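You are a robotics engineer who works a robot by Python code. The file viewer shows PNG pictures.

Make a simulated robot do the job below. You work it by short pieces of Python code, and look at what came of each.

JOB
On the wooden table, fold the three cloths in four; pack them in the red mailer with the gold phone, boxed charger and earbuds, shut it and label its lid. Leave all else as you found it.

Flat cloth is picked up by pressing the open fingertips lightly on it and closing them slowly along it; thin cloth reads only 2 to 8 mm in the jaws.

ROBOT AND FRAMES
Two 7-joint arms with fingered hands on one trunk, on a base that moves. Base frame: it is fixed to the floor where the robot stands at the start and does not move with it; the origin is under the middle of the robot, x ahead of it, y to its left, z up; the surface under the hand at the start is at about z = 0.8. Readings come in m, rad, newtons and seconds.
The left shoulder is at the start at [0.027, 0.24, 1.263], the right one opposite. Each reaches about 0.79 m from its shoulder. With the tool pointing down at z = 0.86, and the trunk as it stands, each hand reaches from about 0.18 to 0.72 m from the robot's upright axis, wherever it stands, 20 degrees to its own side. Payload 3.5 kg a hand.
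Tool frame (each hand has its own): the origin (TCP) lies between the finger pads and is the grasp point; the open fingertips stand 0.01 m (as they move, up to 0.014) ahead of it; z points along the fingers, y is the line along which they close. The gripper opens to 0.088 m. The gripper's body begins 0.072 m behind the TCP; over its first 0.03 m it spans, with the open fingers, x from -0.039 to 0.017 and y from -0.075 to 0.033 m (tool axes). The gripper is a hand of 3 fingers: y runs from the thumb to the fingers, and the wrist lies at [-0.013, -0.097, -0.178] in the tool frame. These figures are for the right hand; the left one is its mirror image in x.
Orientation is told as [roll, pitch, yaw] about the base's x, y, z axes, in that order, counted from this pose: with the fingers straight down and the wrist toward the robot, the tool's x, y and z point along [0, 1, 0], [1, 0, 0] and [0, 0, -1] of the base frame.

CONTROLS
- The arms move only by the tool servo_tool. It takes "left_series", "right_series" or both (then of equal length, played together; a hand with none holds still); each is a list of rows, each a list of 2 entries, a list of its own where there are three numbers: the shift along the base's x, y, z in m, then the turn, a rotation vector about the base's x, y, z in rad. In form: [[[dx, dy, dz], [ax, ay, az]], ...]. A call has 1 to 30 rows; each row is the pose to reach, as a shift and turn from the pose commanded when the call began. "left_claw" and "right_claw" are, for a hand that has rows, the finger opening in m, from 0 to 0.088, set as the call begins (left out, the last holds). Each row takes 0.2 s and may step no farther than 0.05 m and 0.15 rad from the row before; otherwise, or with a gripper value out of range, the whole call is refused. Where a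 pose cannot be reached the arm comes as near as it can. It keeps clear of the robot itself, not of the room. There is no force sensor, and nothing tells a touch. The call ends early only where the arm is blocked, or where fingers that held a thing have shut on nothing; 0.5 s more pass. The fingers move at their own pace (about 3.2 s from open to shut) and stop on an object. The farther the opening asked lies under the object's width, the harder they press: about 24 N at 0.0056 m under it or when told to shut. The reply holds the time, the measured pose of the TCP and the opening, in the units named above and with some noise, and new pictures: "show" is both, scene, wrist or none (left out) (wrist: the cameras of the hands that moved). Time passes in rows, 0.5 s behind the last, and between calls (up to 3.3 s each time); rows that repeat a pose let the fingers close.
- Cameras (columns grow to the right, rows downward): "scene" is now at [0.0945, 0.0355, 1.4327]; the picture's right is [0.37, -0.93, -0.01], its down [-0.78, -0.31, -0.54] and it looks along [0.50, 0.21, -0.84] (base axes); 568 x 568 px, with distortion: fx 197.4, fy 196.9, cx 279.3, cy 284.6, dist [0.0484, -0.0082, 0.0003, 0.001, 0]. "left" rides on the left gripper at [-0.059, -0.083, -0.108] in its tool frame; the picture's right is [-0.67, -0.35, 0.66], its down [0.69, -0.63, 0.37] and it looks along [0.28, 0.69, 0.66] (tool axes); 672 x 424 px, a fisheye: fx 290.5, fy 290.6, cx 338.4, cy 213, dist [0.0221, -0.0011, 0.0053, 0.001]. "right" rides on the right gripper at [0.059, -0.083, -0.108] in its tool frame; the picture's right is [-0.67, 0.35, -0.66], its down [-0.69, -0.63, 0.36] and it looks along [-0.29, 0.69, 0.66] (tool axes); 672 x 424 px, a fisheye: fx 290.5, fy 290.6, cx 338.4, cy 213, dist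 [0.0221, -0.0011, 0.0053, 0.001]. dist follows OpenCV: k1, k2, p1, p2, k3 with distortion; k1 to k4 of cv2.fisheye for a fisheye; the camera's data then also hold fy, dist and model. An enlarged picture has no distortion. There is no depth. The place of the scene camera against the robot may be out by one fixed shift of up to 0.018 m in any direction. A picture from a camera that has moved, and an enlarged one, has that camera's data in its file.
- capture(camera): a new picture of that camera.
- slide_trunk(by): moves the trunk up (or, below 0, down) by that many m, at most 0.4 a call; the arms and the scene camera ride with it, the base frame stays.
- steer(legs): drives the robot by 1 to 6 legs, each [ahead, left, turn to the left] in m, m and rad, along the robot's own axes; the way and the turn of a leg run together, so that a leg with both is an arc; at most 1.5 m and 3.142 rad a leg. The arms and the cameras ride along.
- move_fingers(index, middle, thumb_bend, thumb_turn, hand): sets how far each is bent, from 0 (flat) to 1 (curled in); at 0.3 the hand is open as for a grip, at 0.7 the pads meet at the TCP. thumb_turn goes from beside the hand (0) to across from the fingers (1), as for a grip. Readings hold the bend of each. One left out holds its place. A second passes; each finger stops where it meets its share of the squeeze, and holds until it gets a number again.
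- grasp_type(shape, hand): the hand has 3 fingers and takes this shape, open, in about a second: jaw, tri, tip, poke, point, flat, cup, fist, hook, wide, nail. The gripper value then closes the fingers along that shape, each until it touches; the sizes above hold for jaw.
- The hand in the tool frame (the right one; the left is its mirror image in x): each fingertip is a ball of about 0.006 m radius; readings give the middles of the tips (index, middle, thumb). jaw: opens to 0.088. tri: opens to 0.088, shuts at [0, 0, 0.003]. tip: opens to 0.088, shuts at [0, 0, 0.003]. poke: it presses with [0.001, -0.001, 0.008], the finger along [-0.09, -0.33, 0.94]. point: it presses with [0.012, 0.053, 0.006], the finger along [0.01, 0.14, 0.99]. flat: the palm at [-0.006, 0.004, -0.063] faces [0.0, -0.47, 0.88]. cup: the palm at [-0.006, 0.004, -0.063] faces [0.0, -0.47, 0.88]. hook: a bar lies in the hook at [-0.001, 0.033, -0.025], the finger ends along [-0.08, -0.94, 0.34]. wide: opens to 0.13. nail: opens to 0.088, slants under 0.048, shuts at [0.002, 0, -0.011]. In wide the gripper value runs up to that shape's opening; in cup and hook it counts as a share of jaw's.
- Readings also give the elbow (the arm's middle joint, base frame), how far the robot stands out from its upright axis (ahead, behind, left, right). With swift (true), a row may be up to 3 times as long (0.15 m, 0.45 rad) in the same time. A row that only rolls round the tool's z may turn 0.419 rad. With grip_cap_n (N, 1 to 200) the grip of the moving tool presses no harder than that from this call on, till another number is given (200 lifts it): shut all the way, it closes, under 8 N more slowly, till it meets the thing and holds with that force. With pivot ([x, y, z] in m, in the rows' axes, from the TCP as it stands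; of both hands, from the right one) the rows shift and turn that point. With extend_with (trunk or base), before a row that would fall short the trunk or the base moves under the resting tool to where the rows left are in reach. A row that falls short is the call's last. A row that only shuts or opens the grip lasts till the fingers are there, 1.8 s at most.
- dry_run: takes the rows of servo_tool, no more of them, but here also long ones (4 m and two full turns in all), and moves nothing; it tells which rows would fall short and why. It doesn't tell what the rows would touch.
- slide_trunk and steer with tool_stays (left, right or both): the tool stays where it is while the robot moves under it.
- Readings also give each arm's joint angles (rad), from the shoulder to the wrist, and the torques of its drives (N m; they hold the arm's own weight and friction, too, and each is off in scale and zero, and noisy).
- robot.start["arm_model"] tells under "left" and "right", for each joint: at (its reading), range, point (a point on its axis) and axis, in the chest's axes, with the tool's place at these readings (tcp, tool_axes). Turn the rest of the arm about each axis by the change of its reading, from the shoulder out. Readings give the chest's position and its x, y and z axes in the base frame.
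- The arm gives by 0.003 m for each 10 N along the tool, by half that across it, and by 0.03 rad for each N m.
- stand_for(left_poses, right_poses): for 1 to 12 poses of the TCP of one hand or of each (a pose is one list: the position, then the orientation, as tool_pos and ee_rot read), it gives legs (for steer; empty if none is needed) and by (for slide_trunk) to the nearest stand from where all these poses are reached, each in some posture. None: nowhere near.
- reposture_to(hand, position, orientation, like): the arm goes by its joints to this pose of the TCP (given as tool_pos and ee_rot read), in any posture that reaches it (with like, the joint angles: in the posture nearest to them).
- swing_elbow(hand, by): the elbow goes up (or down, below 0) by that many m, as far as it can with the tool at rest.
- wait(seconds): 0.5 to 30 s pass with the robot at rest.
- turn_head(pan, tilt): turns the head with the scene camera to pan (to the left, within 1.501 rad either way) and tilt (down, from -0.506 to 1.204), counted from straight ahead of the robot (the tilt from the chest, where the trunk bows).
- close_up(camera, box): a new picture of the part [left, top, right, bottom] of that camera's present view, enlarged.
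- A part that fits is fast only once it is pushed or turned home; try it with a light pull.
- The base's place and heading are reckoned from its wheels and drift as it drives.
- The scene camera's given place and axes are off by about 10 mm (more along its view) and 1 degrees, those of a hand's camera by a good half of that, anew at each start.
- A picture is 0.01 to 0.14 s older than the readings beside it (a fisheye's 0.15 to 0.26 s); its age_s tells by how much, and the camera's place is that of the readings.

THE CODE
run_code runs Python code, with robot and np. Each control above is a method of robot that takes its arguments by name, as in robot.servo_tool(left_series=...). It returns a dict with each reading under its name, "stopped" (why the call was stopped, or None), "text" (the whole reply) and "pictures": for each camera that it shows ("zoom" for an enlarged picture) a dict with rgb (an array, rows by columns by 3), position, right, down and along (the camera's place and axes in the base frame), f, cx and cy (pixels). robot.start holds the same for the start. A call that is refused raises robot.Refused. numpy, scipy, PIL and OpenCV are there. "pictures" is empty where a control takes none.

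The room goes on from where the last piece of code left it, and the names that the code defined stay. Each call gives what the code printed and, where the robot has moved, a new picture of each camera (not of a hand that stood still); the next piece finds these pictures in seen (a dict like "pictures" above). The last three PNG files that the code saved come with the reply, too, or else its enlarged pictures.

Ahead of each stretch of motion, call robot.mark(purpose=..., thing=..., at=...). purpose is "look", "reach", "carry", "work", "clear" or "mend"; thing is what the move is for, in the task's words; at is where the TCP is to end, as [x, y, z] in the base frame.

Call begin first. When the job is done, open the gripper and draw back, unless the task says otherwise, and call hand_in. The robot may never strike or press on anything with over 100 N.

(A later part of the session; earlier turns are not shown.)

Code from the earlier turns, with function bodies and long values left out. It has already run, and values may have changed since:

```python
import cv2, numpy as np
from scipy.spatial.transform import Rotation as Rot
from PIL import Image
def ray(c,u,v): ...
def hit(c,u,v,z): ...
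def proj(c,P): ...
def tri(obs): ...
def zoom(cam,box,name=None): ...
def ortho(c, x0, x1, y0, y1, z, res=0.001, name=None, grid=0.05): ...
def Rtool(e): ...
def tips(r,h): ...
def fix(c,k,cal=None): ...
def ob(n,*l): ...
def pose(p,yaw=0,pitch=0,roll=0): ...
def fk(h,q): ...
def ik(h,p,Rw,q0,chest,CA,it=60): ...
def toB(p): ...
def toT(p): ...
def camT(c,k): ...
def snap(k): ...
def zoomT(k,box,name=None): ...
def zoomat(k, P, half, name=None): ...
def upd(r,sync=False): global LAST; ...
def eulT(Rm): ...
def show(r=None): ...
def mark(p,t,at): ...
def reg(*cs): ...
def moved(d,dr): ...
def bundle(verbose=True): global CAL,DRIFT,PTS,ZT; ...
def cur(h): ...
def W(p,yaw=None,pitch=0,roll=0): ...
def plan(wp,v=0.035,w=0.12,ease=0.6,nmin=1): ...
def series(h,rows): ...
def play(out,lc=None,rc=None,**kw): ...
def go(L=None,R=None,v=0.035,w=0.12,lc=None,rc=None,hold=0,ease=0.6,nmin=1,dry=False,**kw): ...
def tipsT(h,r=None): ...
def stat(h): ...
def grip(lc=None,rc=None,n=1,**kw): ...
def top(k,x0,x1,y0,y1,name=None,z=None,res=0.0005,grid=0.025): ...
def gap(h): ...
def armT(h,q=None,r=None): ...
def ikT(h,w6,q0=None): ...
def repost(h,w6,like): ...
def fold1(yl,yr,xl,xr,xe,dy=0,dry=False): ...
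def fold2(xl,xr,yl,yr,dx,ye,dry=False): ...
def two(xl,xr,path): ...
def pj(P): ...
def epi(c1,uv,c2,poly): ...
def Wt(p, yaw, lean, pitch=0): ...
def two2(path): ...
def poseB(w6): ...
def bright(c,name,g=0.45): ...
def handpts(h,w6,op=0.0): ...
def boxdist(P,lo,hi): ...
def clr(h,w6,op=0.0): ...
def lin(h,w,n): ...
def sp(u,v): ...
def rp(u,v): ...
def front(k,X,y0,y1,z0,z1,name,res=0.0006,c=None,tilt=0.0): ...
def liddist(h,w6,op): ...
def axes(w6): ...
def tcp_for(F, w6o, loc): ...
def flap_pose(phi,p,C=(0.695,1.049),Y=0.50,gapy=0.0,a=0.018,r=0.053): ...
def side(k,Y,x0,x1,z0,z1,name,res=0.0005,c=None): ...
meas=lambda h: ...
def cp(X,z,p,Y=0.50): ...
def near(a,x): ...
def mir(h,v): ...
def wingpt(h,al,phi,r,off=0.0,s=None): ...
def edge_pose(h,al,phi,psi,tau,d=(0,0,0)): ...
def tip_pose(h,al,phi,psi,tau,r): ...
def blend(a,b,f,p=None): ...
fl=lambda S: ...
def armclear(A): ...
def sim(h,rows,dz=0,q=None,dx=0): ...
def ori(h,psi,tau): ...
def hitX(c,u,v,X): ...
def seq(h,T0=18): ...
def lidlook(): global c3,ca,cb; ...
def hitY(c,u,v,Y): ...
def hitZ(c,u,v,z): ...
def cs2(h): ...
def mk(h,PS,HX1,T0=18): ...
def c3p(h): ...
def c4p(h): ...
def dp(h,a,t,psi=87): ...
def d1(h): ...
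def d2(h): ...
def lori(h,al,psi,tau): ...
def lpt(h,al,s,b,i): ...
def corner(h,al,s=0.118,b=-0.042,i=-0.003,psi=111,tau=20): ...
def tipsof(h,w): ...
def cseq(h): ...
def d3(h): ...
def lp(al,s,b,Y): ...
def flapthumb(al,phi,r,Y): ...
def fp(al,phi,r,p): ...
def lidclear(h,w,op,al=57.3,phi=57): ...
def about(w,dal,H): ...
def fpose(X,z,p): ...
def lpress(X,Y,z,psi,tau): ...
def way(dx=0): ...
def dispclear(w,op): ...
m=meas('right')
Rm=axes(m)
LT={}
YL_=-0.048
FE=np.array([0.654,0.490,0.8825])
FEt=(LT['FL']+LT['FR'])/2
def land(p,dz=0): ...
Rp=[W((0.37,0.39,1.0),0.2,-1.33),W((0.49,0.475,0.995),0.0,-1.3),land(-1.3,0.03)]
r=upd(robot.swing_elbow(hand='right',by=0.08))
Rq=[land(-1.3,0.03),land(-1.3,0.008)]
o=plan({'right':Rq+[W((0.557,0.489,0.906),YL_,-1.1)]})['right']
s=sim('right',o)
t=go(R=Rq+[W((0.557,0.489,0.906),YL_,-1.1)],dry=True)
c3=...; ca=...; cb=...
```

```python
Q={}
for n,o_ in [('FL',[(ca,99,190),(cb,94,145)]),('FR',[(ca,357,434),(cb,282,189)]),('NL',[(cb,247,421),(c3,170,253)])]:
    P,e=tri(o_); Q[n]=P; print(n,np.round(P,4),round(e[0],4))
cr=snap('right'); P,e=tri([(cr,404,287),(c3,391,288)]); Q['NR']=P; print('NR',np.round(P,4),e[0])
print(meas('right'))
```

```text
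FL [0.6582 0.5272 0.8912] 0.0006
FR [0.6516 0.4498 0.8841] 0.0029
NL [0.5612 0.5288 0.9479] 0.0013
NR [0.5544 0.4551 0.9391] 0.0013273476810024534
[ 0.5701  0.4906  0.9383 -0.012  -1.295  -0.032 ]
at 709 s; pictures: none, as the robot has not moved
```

```python
def rolled(w,g):
    Rm=axes(w)@Rot.from_euler('z',g).as_matrix(); return [*w[:3],*near(np.r_[0,0,0,eulT(Rm)],list(w))[3:]]
Rq=[rolled(W((0.566,0.4925,0.934),YL_,-1.29),-0.08),rolled(W((0.561,0.493,0.920),YL_,-1.2),-0.1),rolled(W((0.557,0.493,0.909),YL_,-1.1),-0.1)]
LP=lambda X,Y,z: lpress(X,Y,z,88,42)
Lq=[lpress(0.636,0.575,0.935,75,42),LP(0.639,0.53,0.92),LP(0.64,0.495,0.903)]
print(np.round(Rq,3))
t=go(R=Rq+[Rq[-1]],L=Lq+[LP(0.64,0.49,0.884)],dry=True,v=0.015)
if 'every row' in t:
    go(R=Rq,L=Lq,v=0.016,w=0.07)
    stat('right'); stat('left'); print(toT(LAST['right_elbow']),armclear(armT('right')),tipsT('left'))
    cb=zoomat('left',(0.61,0.49,0.89),0.06,'b.png'); c3=zoomat('scene',(0.61,0.49,0.89),0.10,'c.png'); top('left',0.52,0.70,0.40,0.58,'a.png',z=0.8825,res=0.0003)
```

```text
[[ 0.566  0.492  0.934 -0.27  -1.279  0.234]
 [ 0.561  0.493  0.92  -0.251 -1.187  0.222]
 [ 0.557  0.493  0.909 -0.194 -1.09   0.17 ]]
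11 rows: every row is in reach
left fingertips at the last pose, as now bent (base frame): [[0.662, 0.223, 0.894], [0.662, 0.233, 0.883], [0.655, 0.227, 0.89]]
right fingertips at the last pose, as now bent (base frame): [[0.589, 0.234, 0.911], [0.59, 0.219, 0.911], [0.586, 0.228, 0.904]]
z cmd 0.9090 meas 0.9076 w 0.0 tips [[0.0043, 0.0058, 0.0026], [-0.0104, 0.0043, 0.0028], [0.0005, -0.0032, 0.0026]] tau [9.08, 0.18, 4.49, 1.82, -0.42, 0.04, -0.04] eul [-0.187 -1.089  0.164]
z cmd 0.9117 meas 0.9101 w 0.0 tips [[-0.0068, 0.0005, 0.0026], [0.0095, 0.0003, 0.0028], [0.0006, -0.0066, 0.0028]] tau [14.2, 3.59, 1.82, 4.92, 0.26, 0.32, -0.07] eul [-0.843  0.005  0.033]
[0.2389 0.2327 1.001 ] 0.017694394687342588 [[0.6374 0.4845 0.9134]
 [0.6368 0.4952 0.9011]
 [0.6301 0.4891 0.9078]]
at 712 s; pictures: scene, right, left, b.png, c.png, a.png
```

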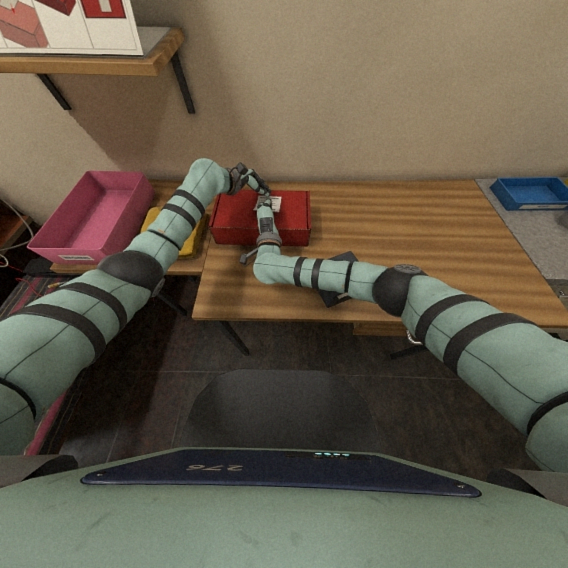

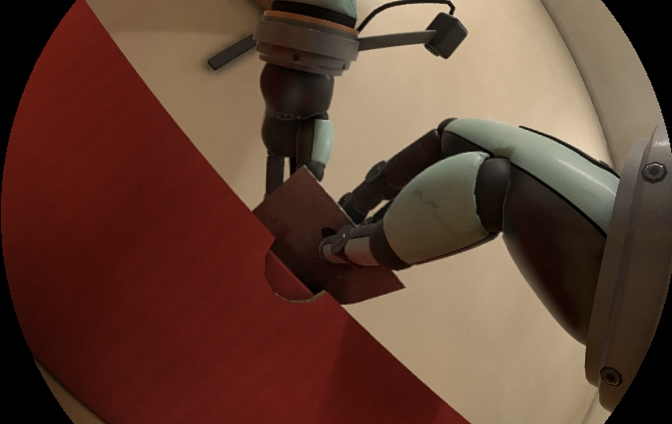

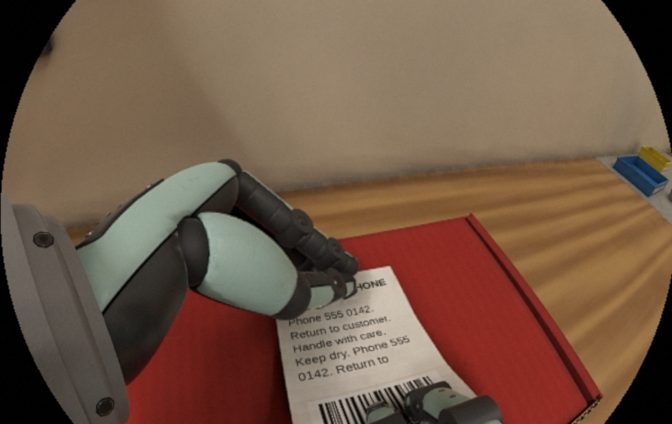

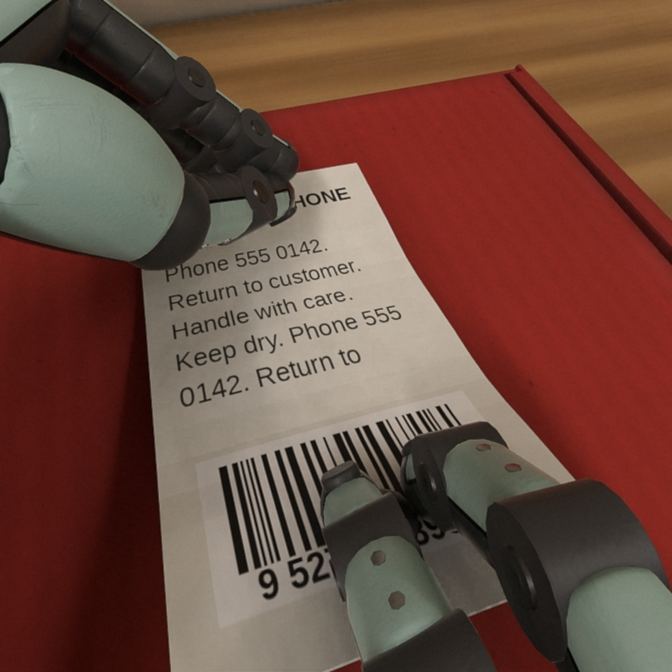

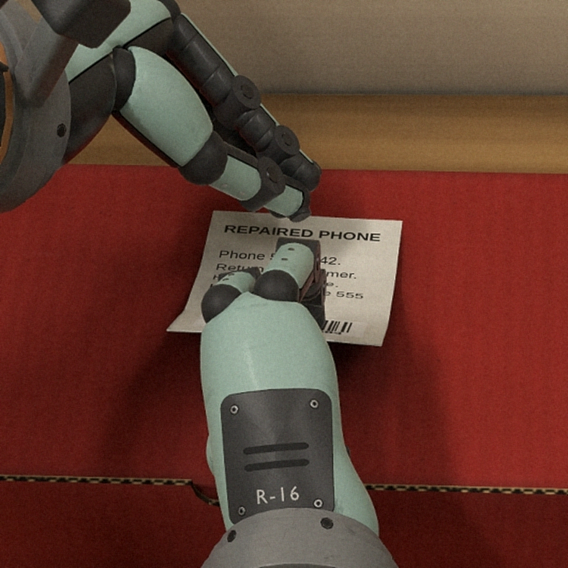

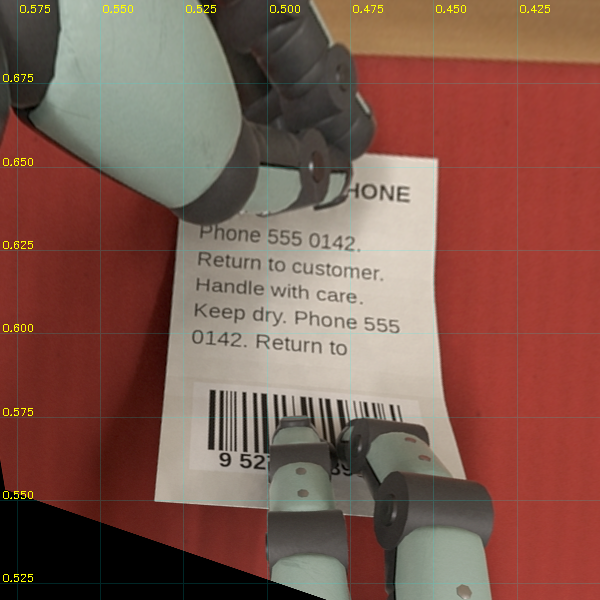

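```python
mark('work','label',LP(0.64,0.487,0.885)[:3])
go(L=[LP(0.641,0.487,0.8855)],v=0.008,hold=1)
stat('left'); print(tipsT('left'))
cb=zoomat('left',(0.62,0.49,0.89),0.05,'b.png'); c3=zoomat('scene',(0.61,0.49,0.89),0.10,'c.png')
```

```text
z cmd 0.8942 meas 0.8958 w 0.0 tips [[-0.0068, 0.0005, 0.0026], [0.0086, 0.0012, 0.002], [0.0006, -0.0066, 0.0028]] tau [10.37, 2.38, 0.12, 2.79, -0.13, -0.63, -0.28] eul [-0.845  0.002  0.031]
[[0.6382 0.477  0.8992]
 [0.6385 0.4877 0.888 ]
 [0.6309 0.4815 0.8935]]
at 713 s; pictures: scene, left, b.png, c.png
```

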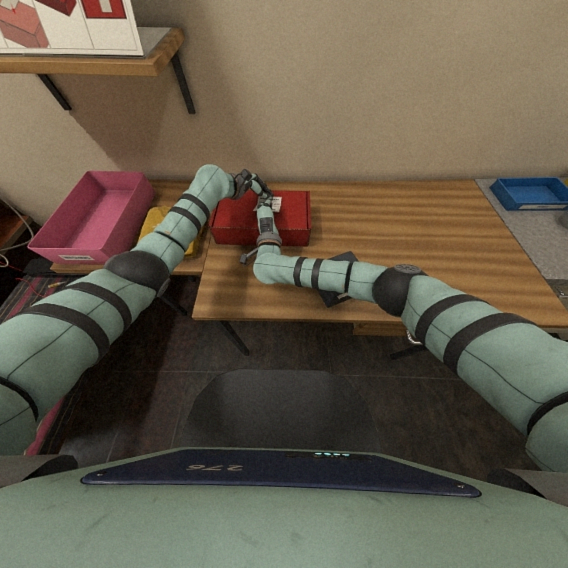

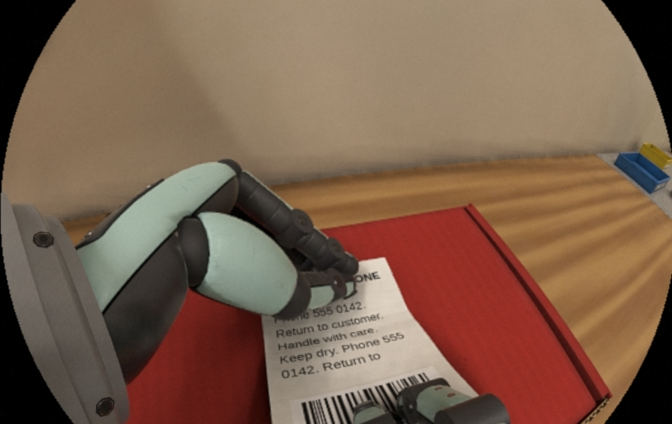

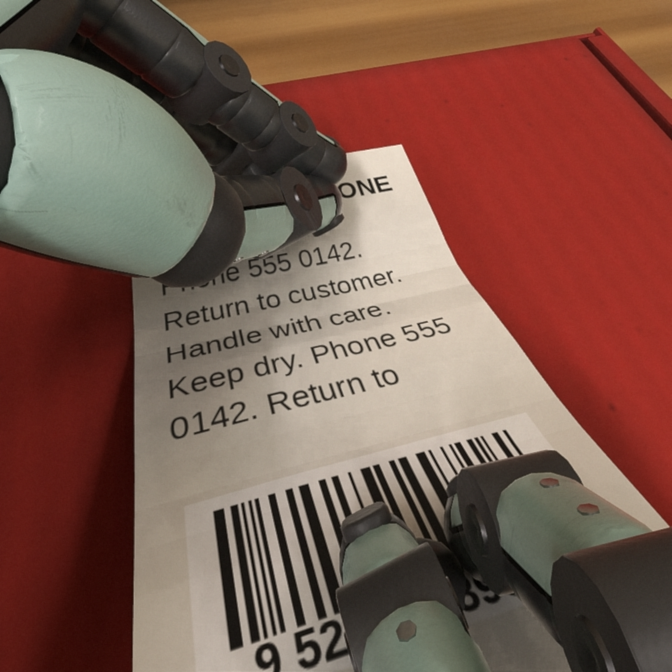

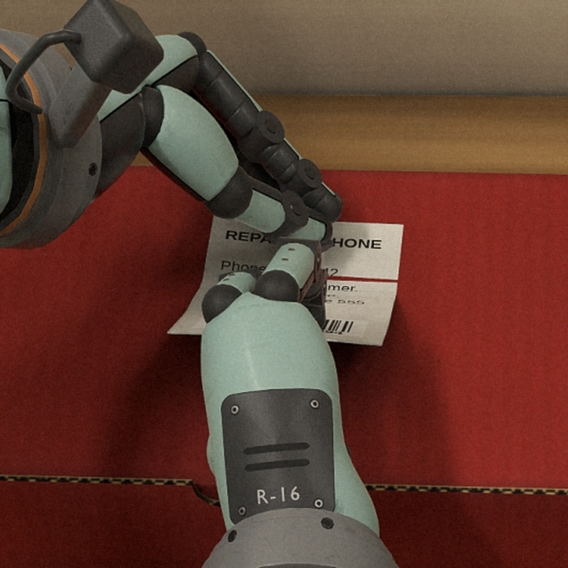

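```python
w=list(near(cur('right'),Rq[-1]))
Rr=[[w[0]-0.018,w[1],w[2]+0.001,*w[3:]],[w[0]-0.04,w[1]-0.003,w[2]+0.012,*w[3:]],W((0.485,0.46,0.965),0.0,-1.0)]
o=plan({'right':Rr})['right']; s=sim('right',o); print([round(float(x[0]),3) for x in s])
t=go(R=Rr,dry=True)
if 'every row' in t:
    mark('clear','label',Rr[-1][:3])
    grip(rc=0.017)
    go(R=Rr,v=[0.01,0.018,0.03])
    stat('right'); stat('left'); print(toT(LAST['right_elbow']))
    cb=zoomat('left',(0.60,0.49,0.89),0.05,'b.png'); c3=zoomat('scene',(0.60,0.49,0.89),0.10,'c.png'); ca=zoomat('right',(0.58,0.49,0.89),0.06,'a.png')
```

```text
[0.017, 0.022, 0.035, 0.05]
4 rows: every row is in reach
right fingertips at the last pose, as now bent (base frame): [[0.521, 0.194, 0.967], [0.521, 0.179, 0.965], [0.517, 0.188, 0.96]]
z cmd 0.9650 meas 0.9633 w 0.0162 tips [[0.0049, 0.0139, 0.0028], [-0.0097, 0.0149, 0.0025], [0.0005, -0.014, 0.003]] tau [8.27, 0.61, 5.07, 2.21, -0.47, -0.13, -0.05] eul [-0.    -0.997  0.001]
z cmd 0.8942 meas 0.8955 w 0.0 tips [[-0.0068, 0.0005, 0.0026], [0.0087, -0.001, 0.0015], [0.0006, -0.0066, 0.0028]] tau [11.27, 3.07, 0.25, 2.9, -0.16, -0.48, -0.23] eul [-0.843  0.002  0.031]
[0.2322 0.1641 0.996 ]
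at 716 s; pictures: scene, right, b.png, c.png, a.png
```

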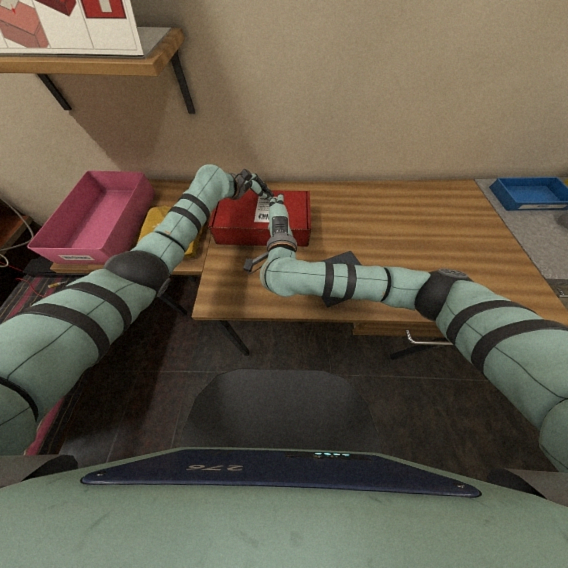

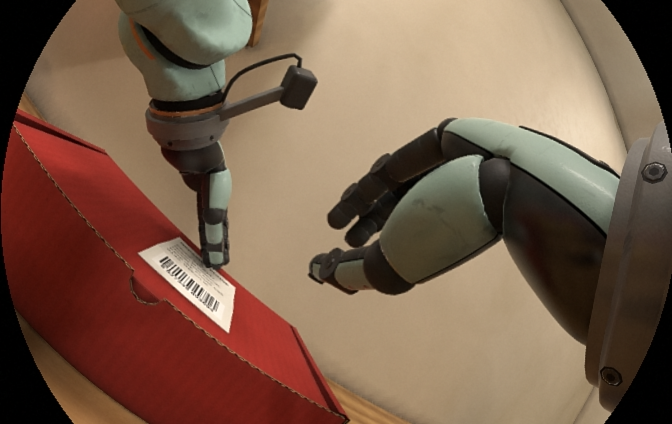

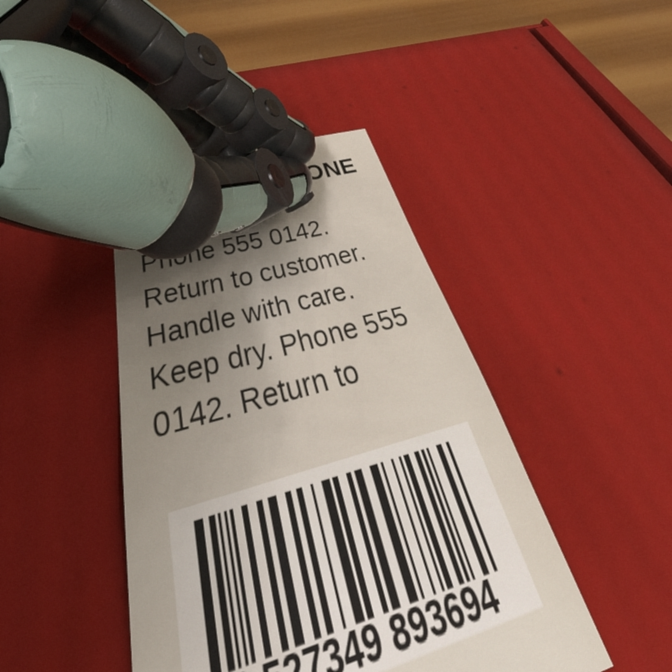

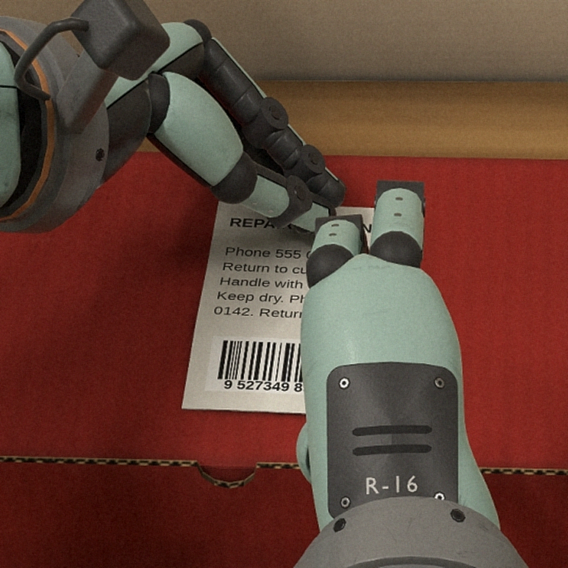

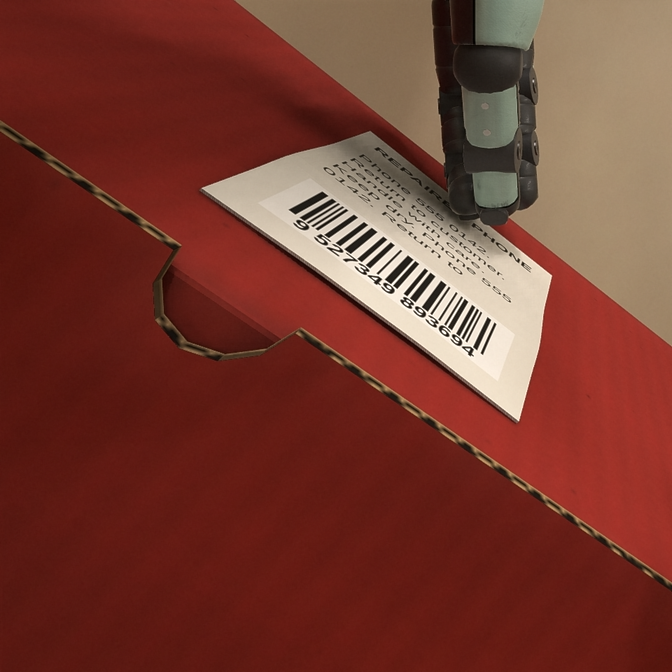

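```python
Lq=[LP(0.635,0.487,0.897),LP(0.603,0.488,0.897),LP(0.598,0.488,0.8845)]
r0=list(cur('right')); Rr=lin('right',W((0.45,0.30,1.01),0.15,-0.8),3)
o=plan({'right':Rr})['right']; s=sim('right',o); print([round(float(x[0]),3) for x in s])
t=go(L=Lq,R=Rr,dry=True)
if 'every row' in t:
    mark('work','label',Lq[-1][:3])
    go(L=Lq,R=Rr,v=[0.03,0.03,0.02],hold=2,rc=0.06)
    stat('left'); print(tipsT('left'))
    cb=zoomat('left',(0.59,0.49,0.89),0.05,'b.png'); c3=zoomat('scene',(0.60,0.49,0.89),0.10,'c.png'); ca=zoomat('right',(0.56,0.47,0.885),0.07,'a.png')
```

```text
[0.057, 0.07, 0.088, 0.106, 0.123, 0.134]
6 rows: every row is in reach
left fingertips at the last pose, as now bent (base frame): [[0.621, 0.216, 0.895], [0.618, 0.227, 0.884], [0.613, 0.221, 0.89]]
right fingertips at the last pose, as now bent (base frame): [[0.507, 0.033, 1.017], [0.51, 0.02, 1.017], [0.489, 0.024, 0.996]]
z cmd 0.8932 meas 0.8946 w 0.0 tips [[-0.0068, 0.0005, 0.0026], [0.0087, -0.0007, 0.0019], [0.0006, -0.0066, 0.0028]] tau [10.19, 3.41, 0.86, 2.83, -0.06, -0.52, -0.24] eul [-0.839  0.003  0.033]
[[0.5946 0.4764 0.8979]
 [0.593  0.4872 0.8869]
 [0.5873 0.4809 0.8923]]
at 719 s; pictures: scene, right, left, b.png, c.png, a.png
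```

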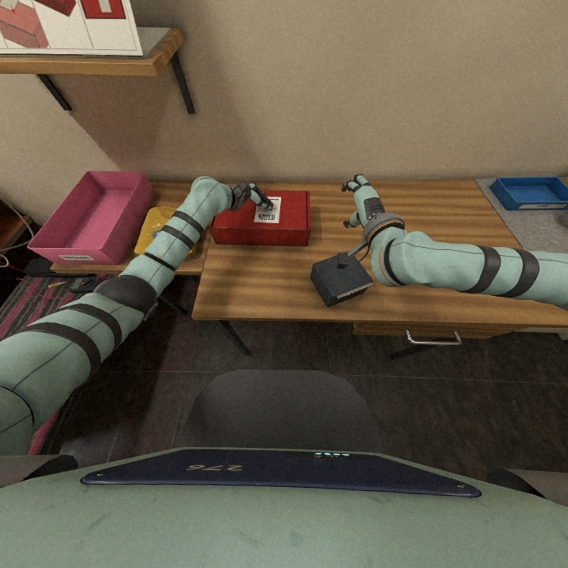

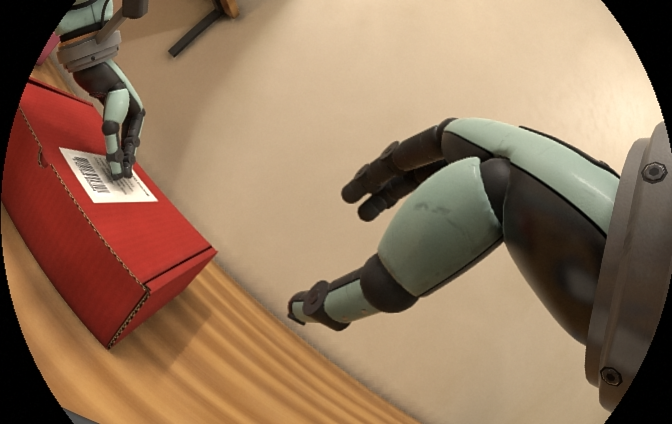

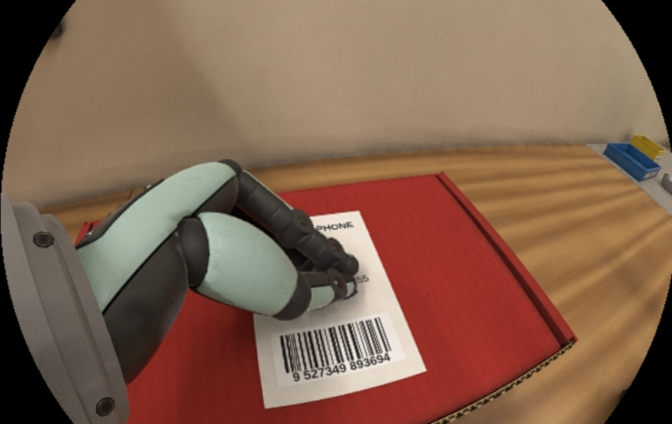

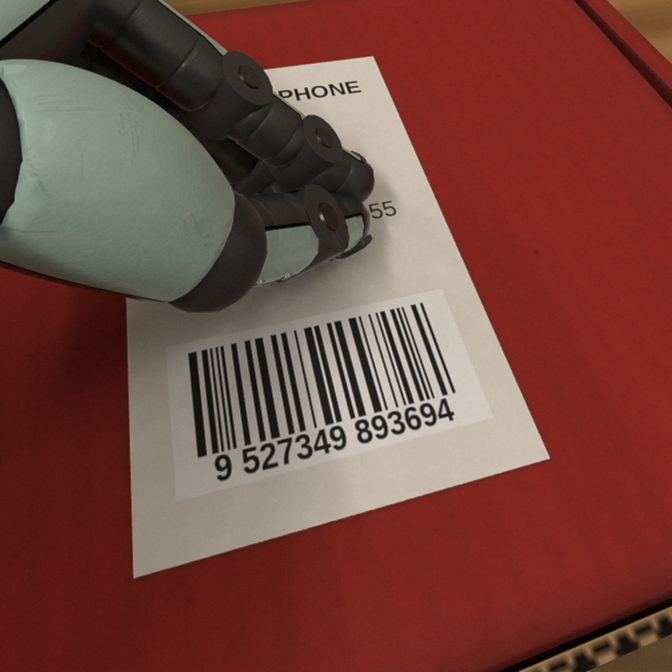

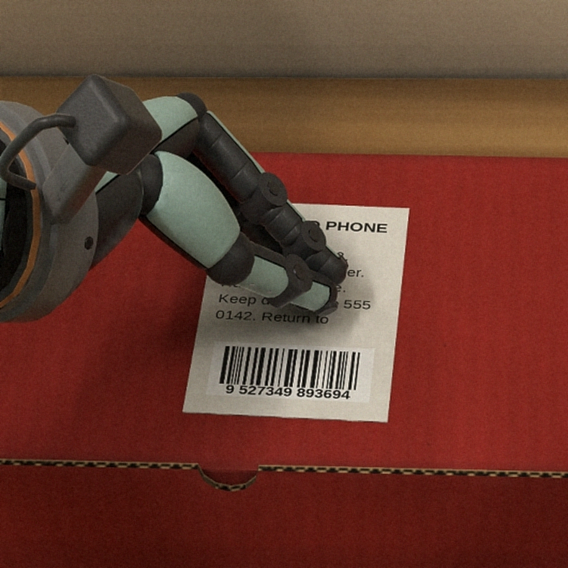

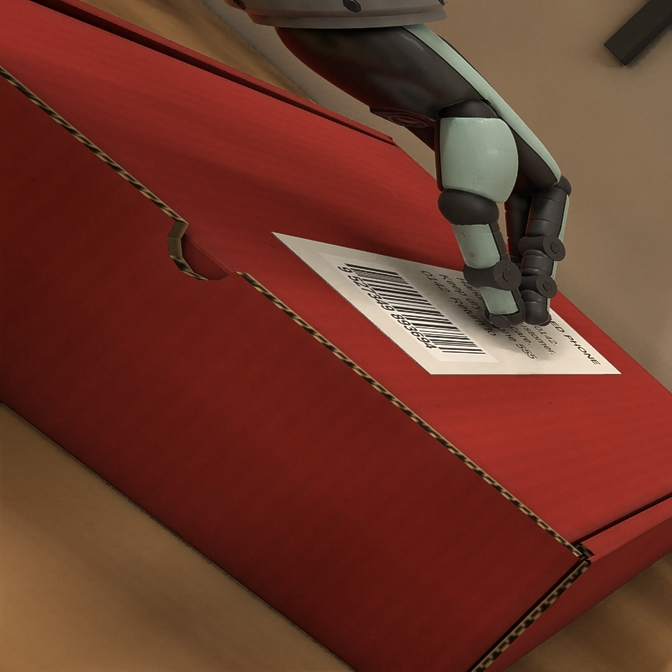

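```python
mark('work','label',LP(0.561,0.489,0.8835)[:3])
go(L=[LP(0.594,0.488,0.896),LP(0.565,0.489,0.896),LP(0.561,0.489,0.8835)],v=[0.02,0.03,0.015],hold=2)
stat('left'); print(tipsT('left'))
ca=zoomat('right',(0.56,0.47,0.885),0.07,'a.png')
Lq=[LP(0.56,0.50,0.91),lpress(0.53,0.62,0.98,75,45),lpress(0.47,0.72,1.02,60,45)]
t=go(L=Lq,dry=True)
if 'every row' in t:
    mark('clear','label',Lq[-1][:3])
    go(L=Lq,v=[0.025,0.04,0.04],lc=0.06)
    top('scene',0.47,0.72,0.33,0.70,'b.png',z=0.882,res=0.0005)
    cc=zoomat('right',(0.58,0.47,0.885),0.08,'c.png')
```

```text
z cmd 0.8922 meas 0.8936 w 0.0 tips [[-0.0068, 0.0005, 0.0026], [0.0087, -0.0007, 0.0019], [0.0006, -0.0066, 0.0028]] tau [8.91, 3.64, 0.83, 2.79, 0.1, -0.62, -0.27] eul [-0.839  0.002  0.035]
[[0.5572 0.4776 0.8969]
 [0.5556 0.4885 0.8859]
 [0.5499 0.4822 0.8913]]
10 rows: every row is in reach
left fingertips at the last pose, as now bent (base frame): [[0.477, 0.433, 1.03], [0.47, 0.443, 1.02], [0.468, 0.434, 1.025]]
at 723 s; pictures: scene, left, a.png, b.png, c.png
```

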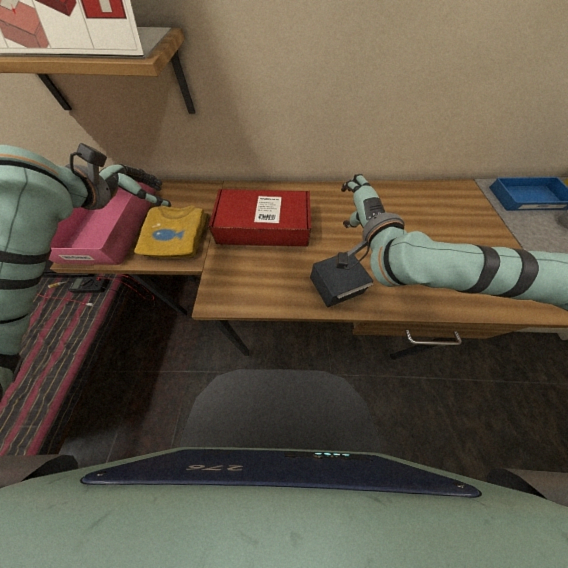

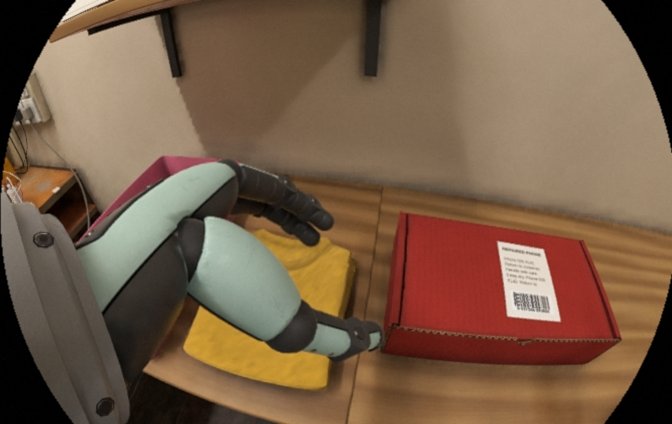

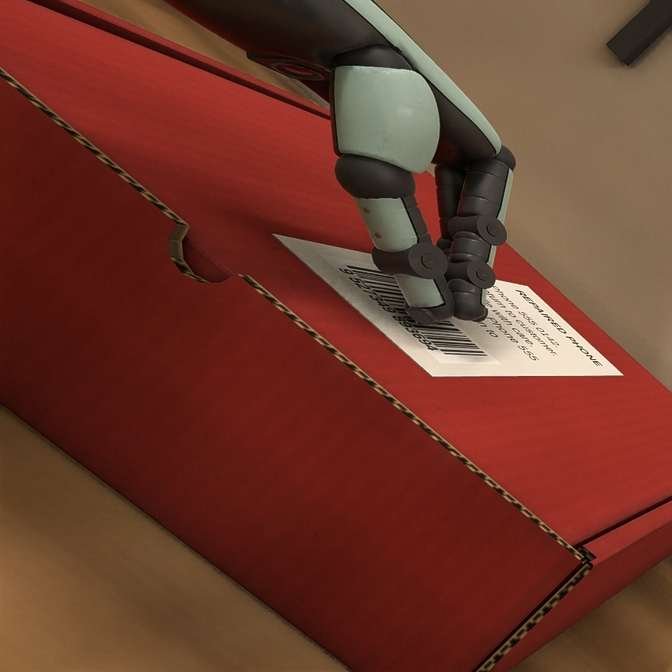

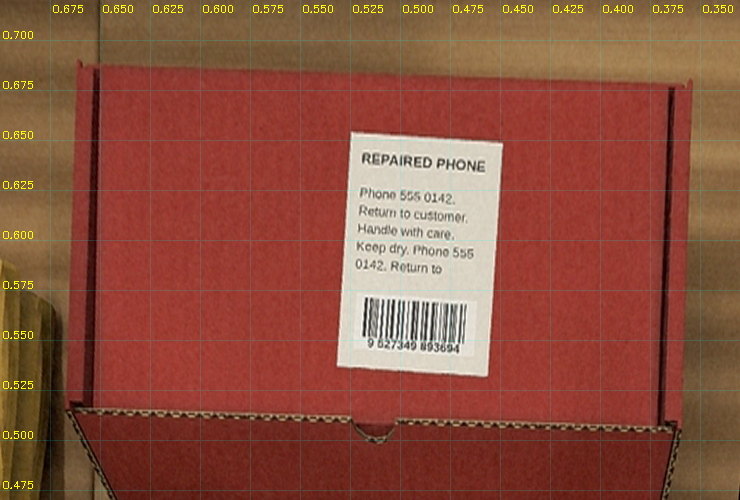

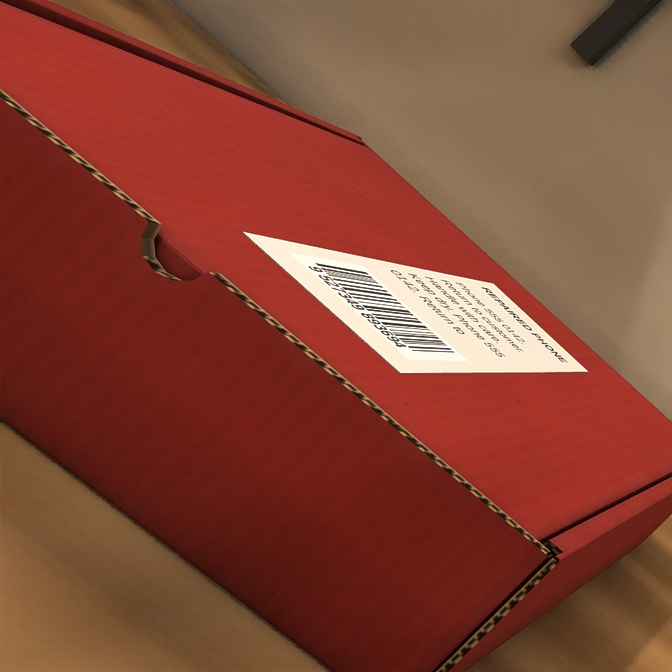

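```python
r=upd(robot.wait(seconds=6))
c2=zoomat('right',(0.58,0.47,0.885),0.08,'c.png')
d=np.abs(c2['rgb'].astype(int)-cc['rgb'].astype(int)).mean(); print('picture change',d, r['left_width'],r['right_width'])
s0=robot.start['pictures']['scene']['rgb']; s1=robot.capture(camera='scene')['pictures']['scene']['rgb']
Image.fromarray(cv2.resize(np.hstack([s0,s1]),None,fx=1.3,fy=1.3,interpolation=cv2.INTER_CUBIC)).save('a.png')
cb=zoomat('left',(0.59,0.53,0.87),0.13,'b.png')
```

```text
picture change 6.915659840325019 0.0584 0.0608
at 729 s; pictures: scene, c.png, a.png, b.png
```

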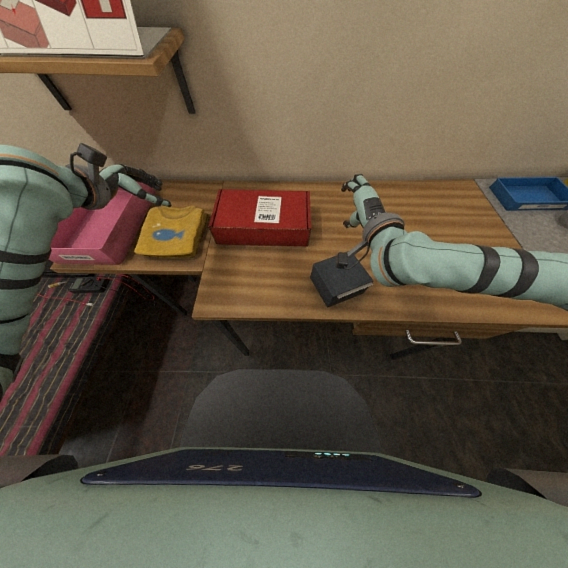

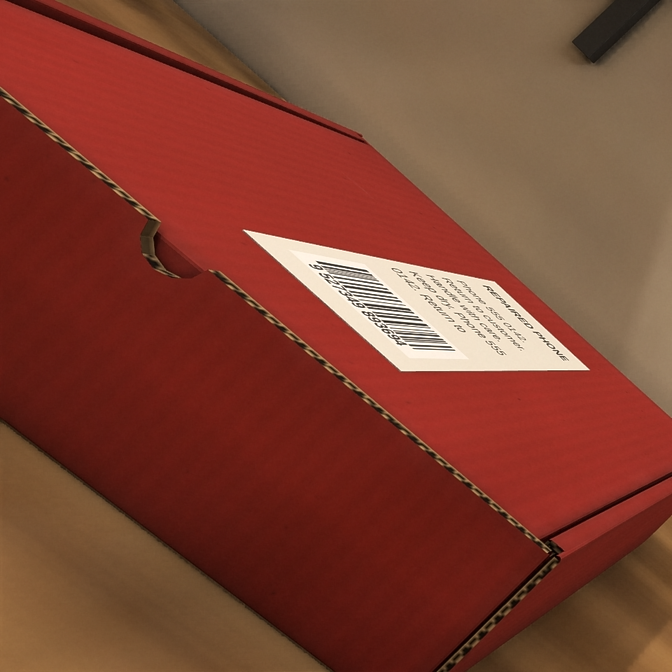

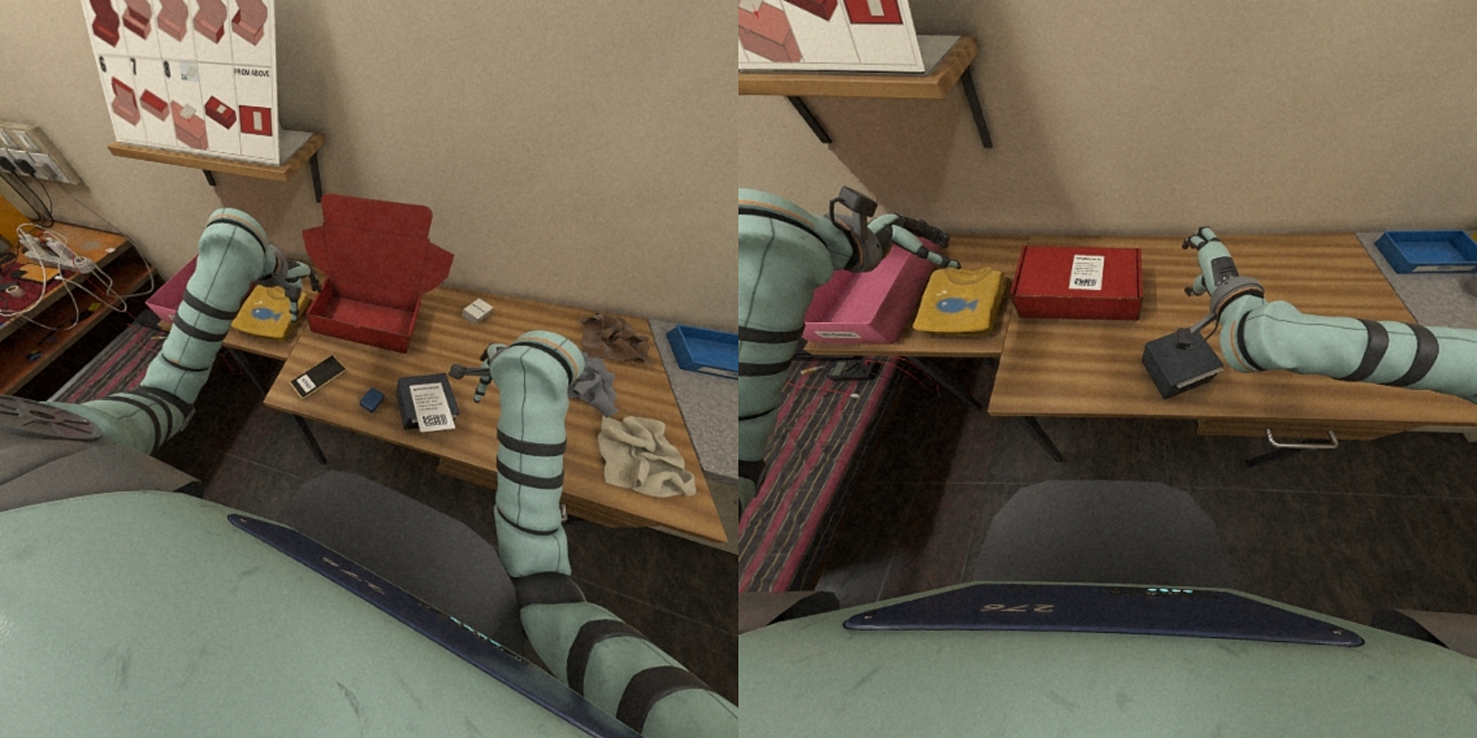

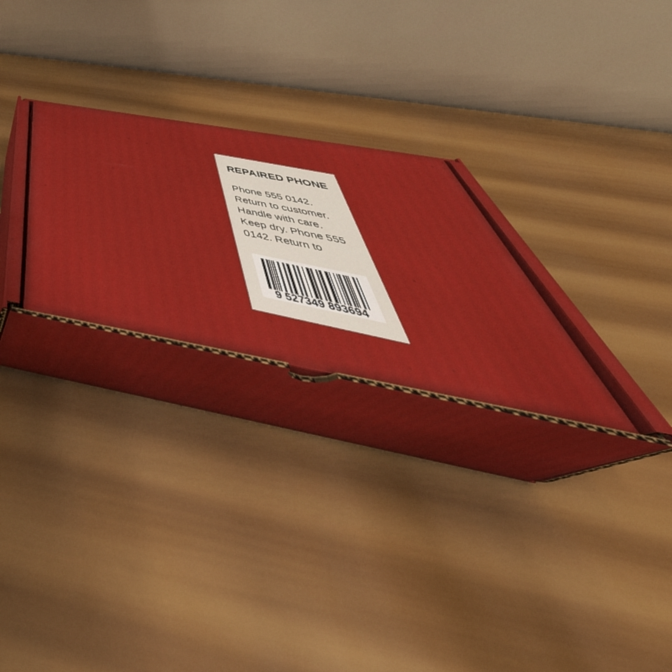

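Request:
hand_in()

```text
Handed in.
```

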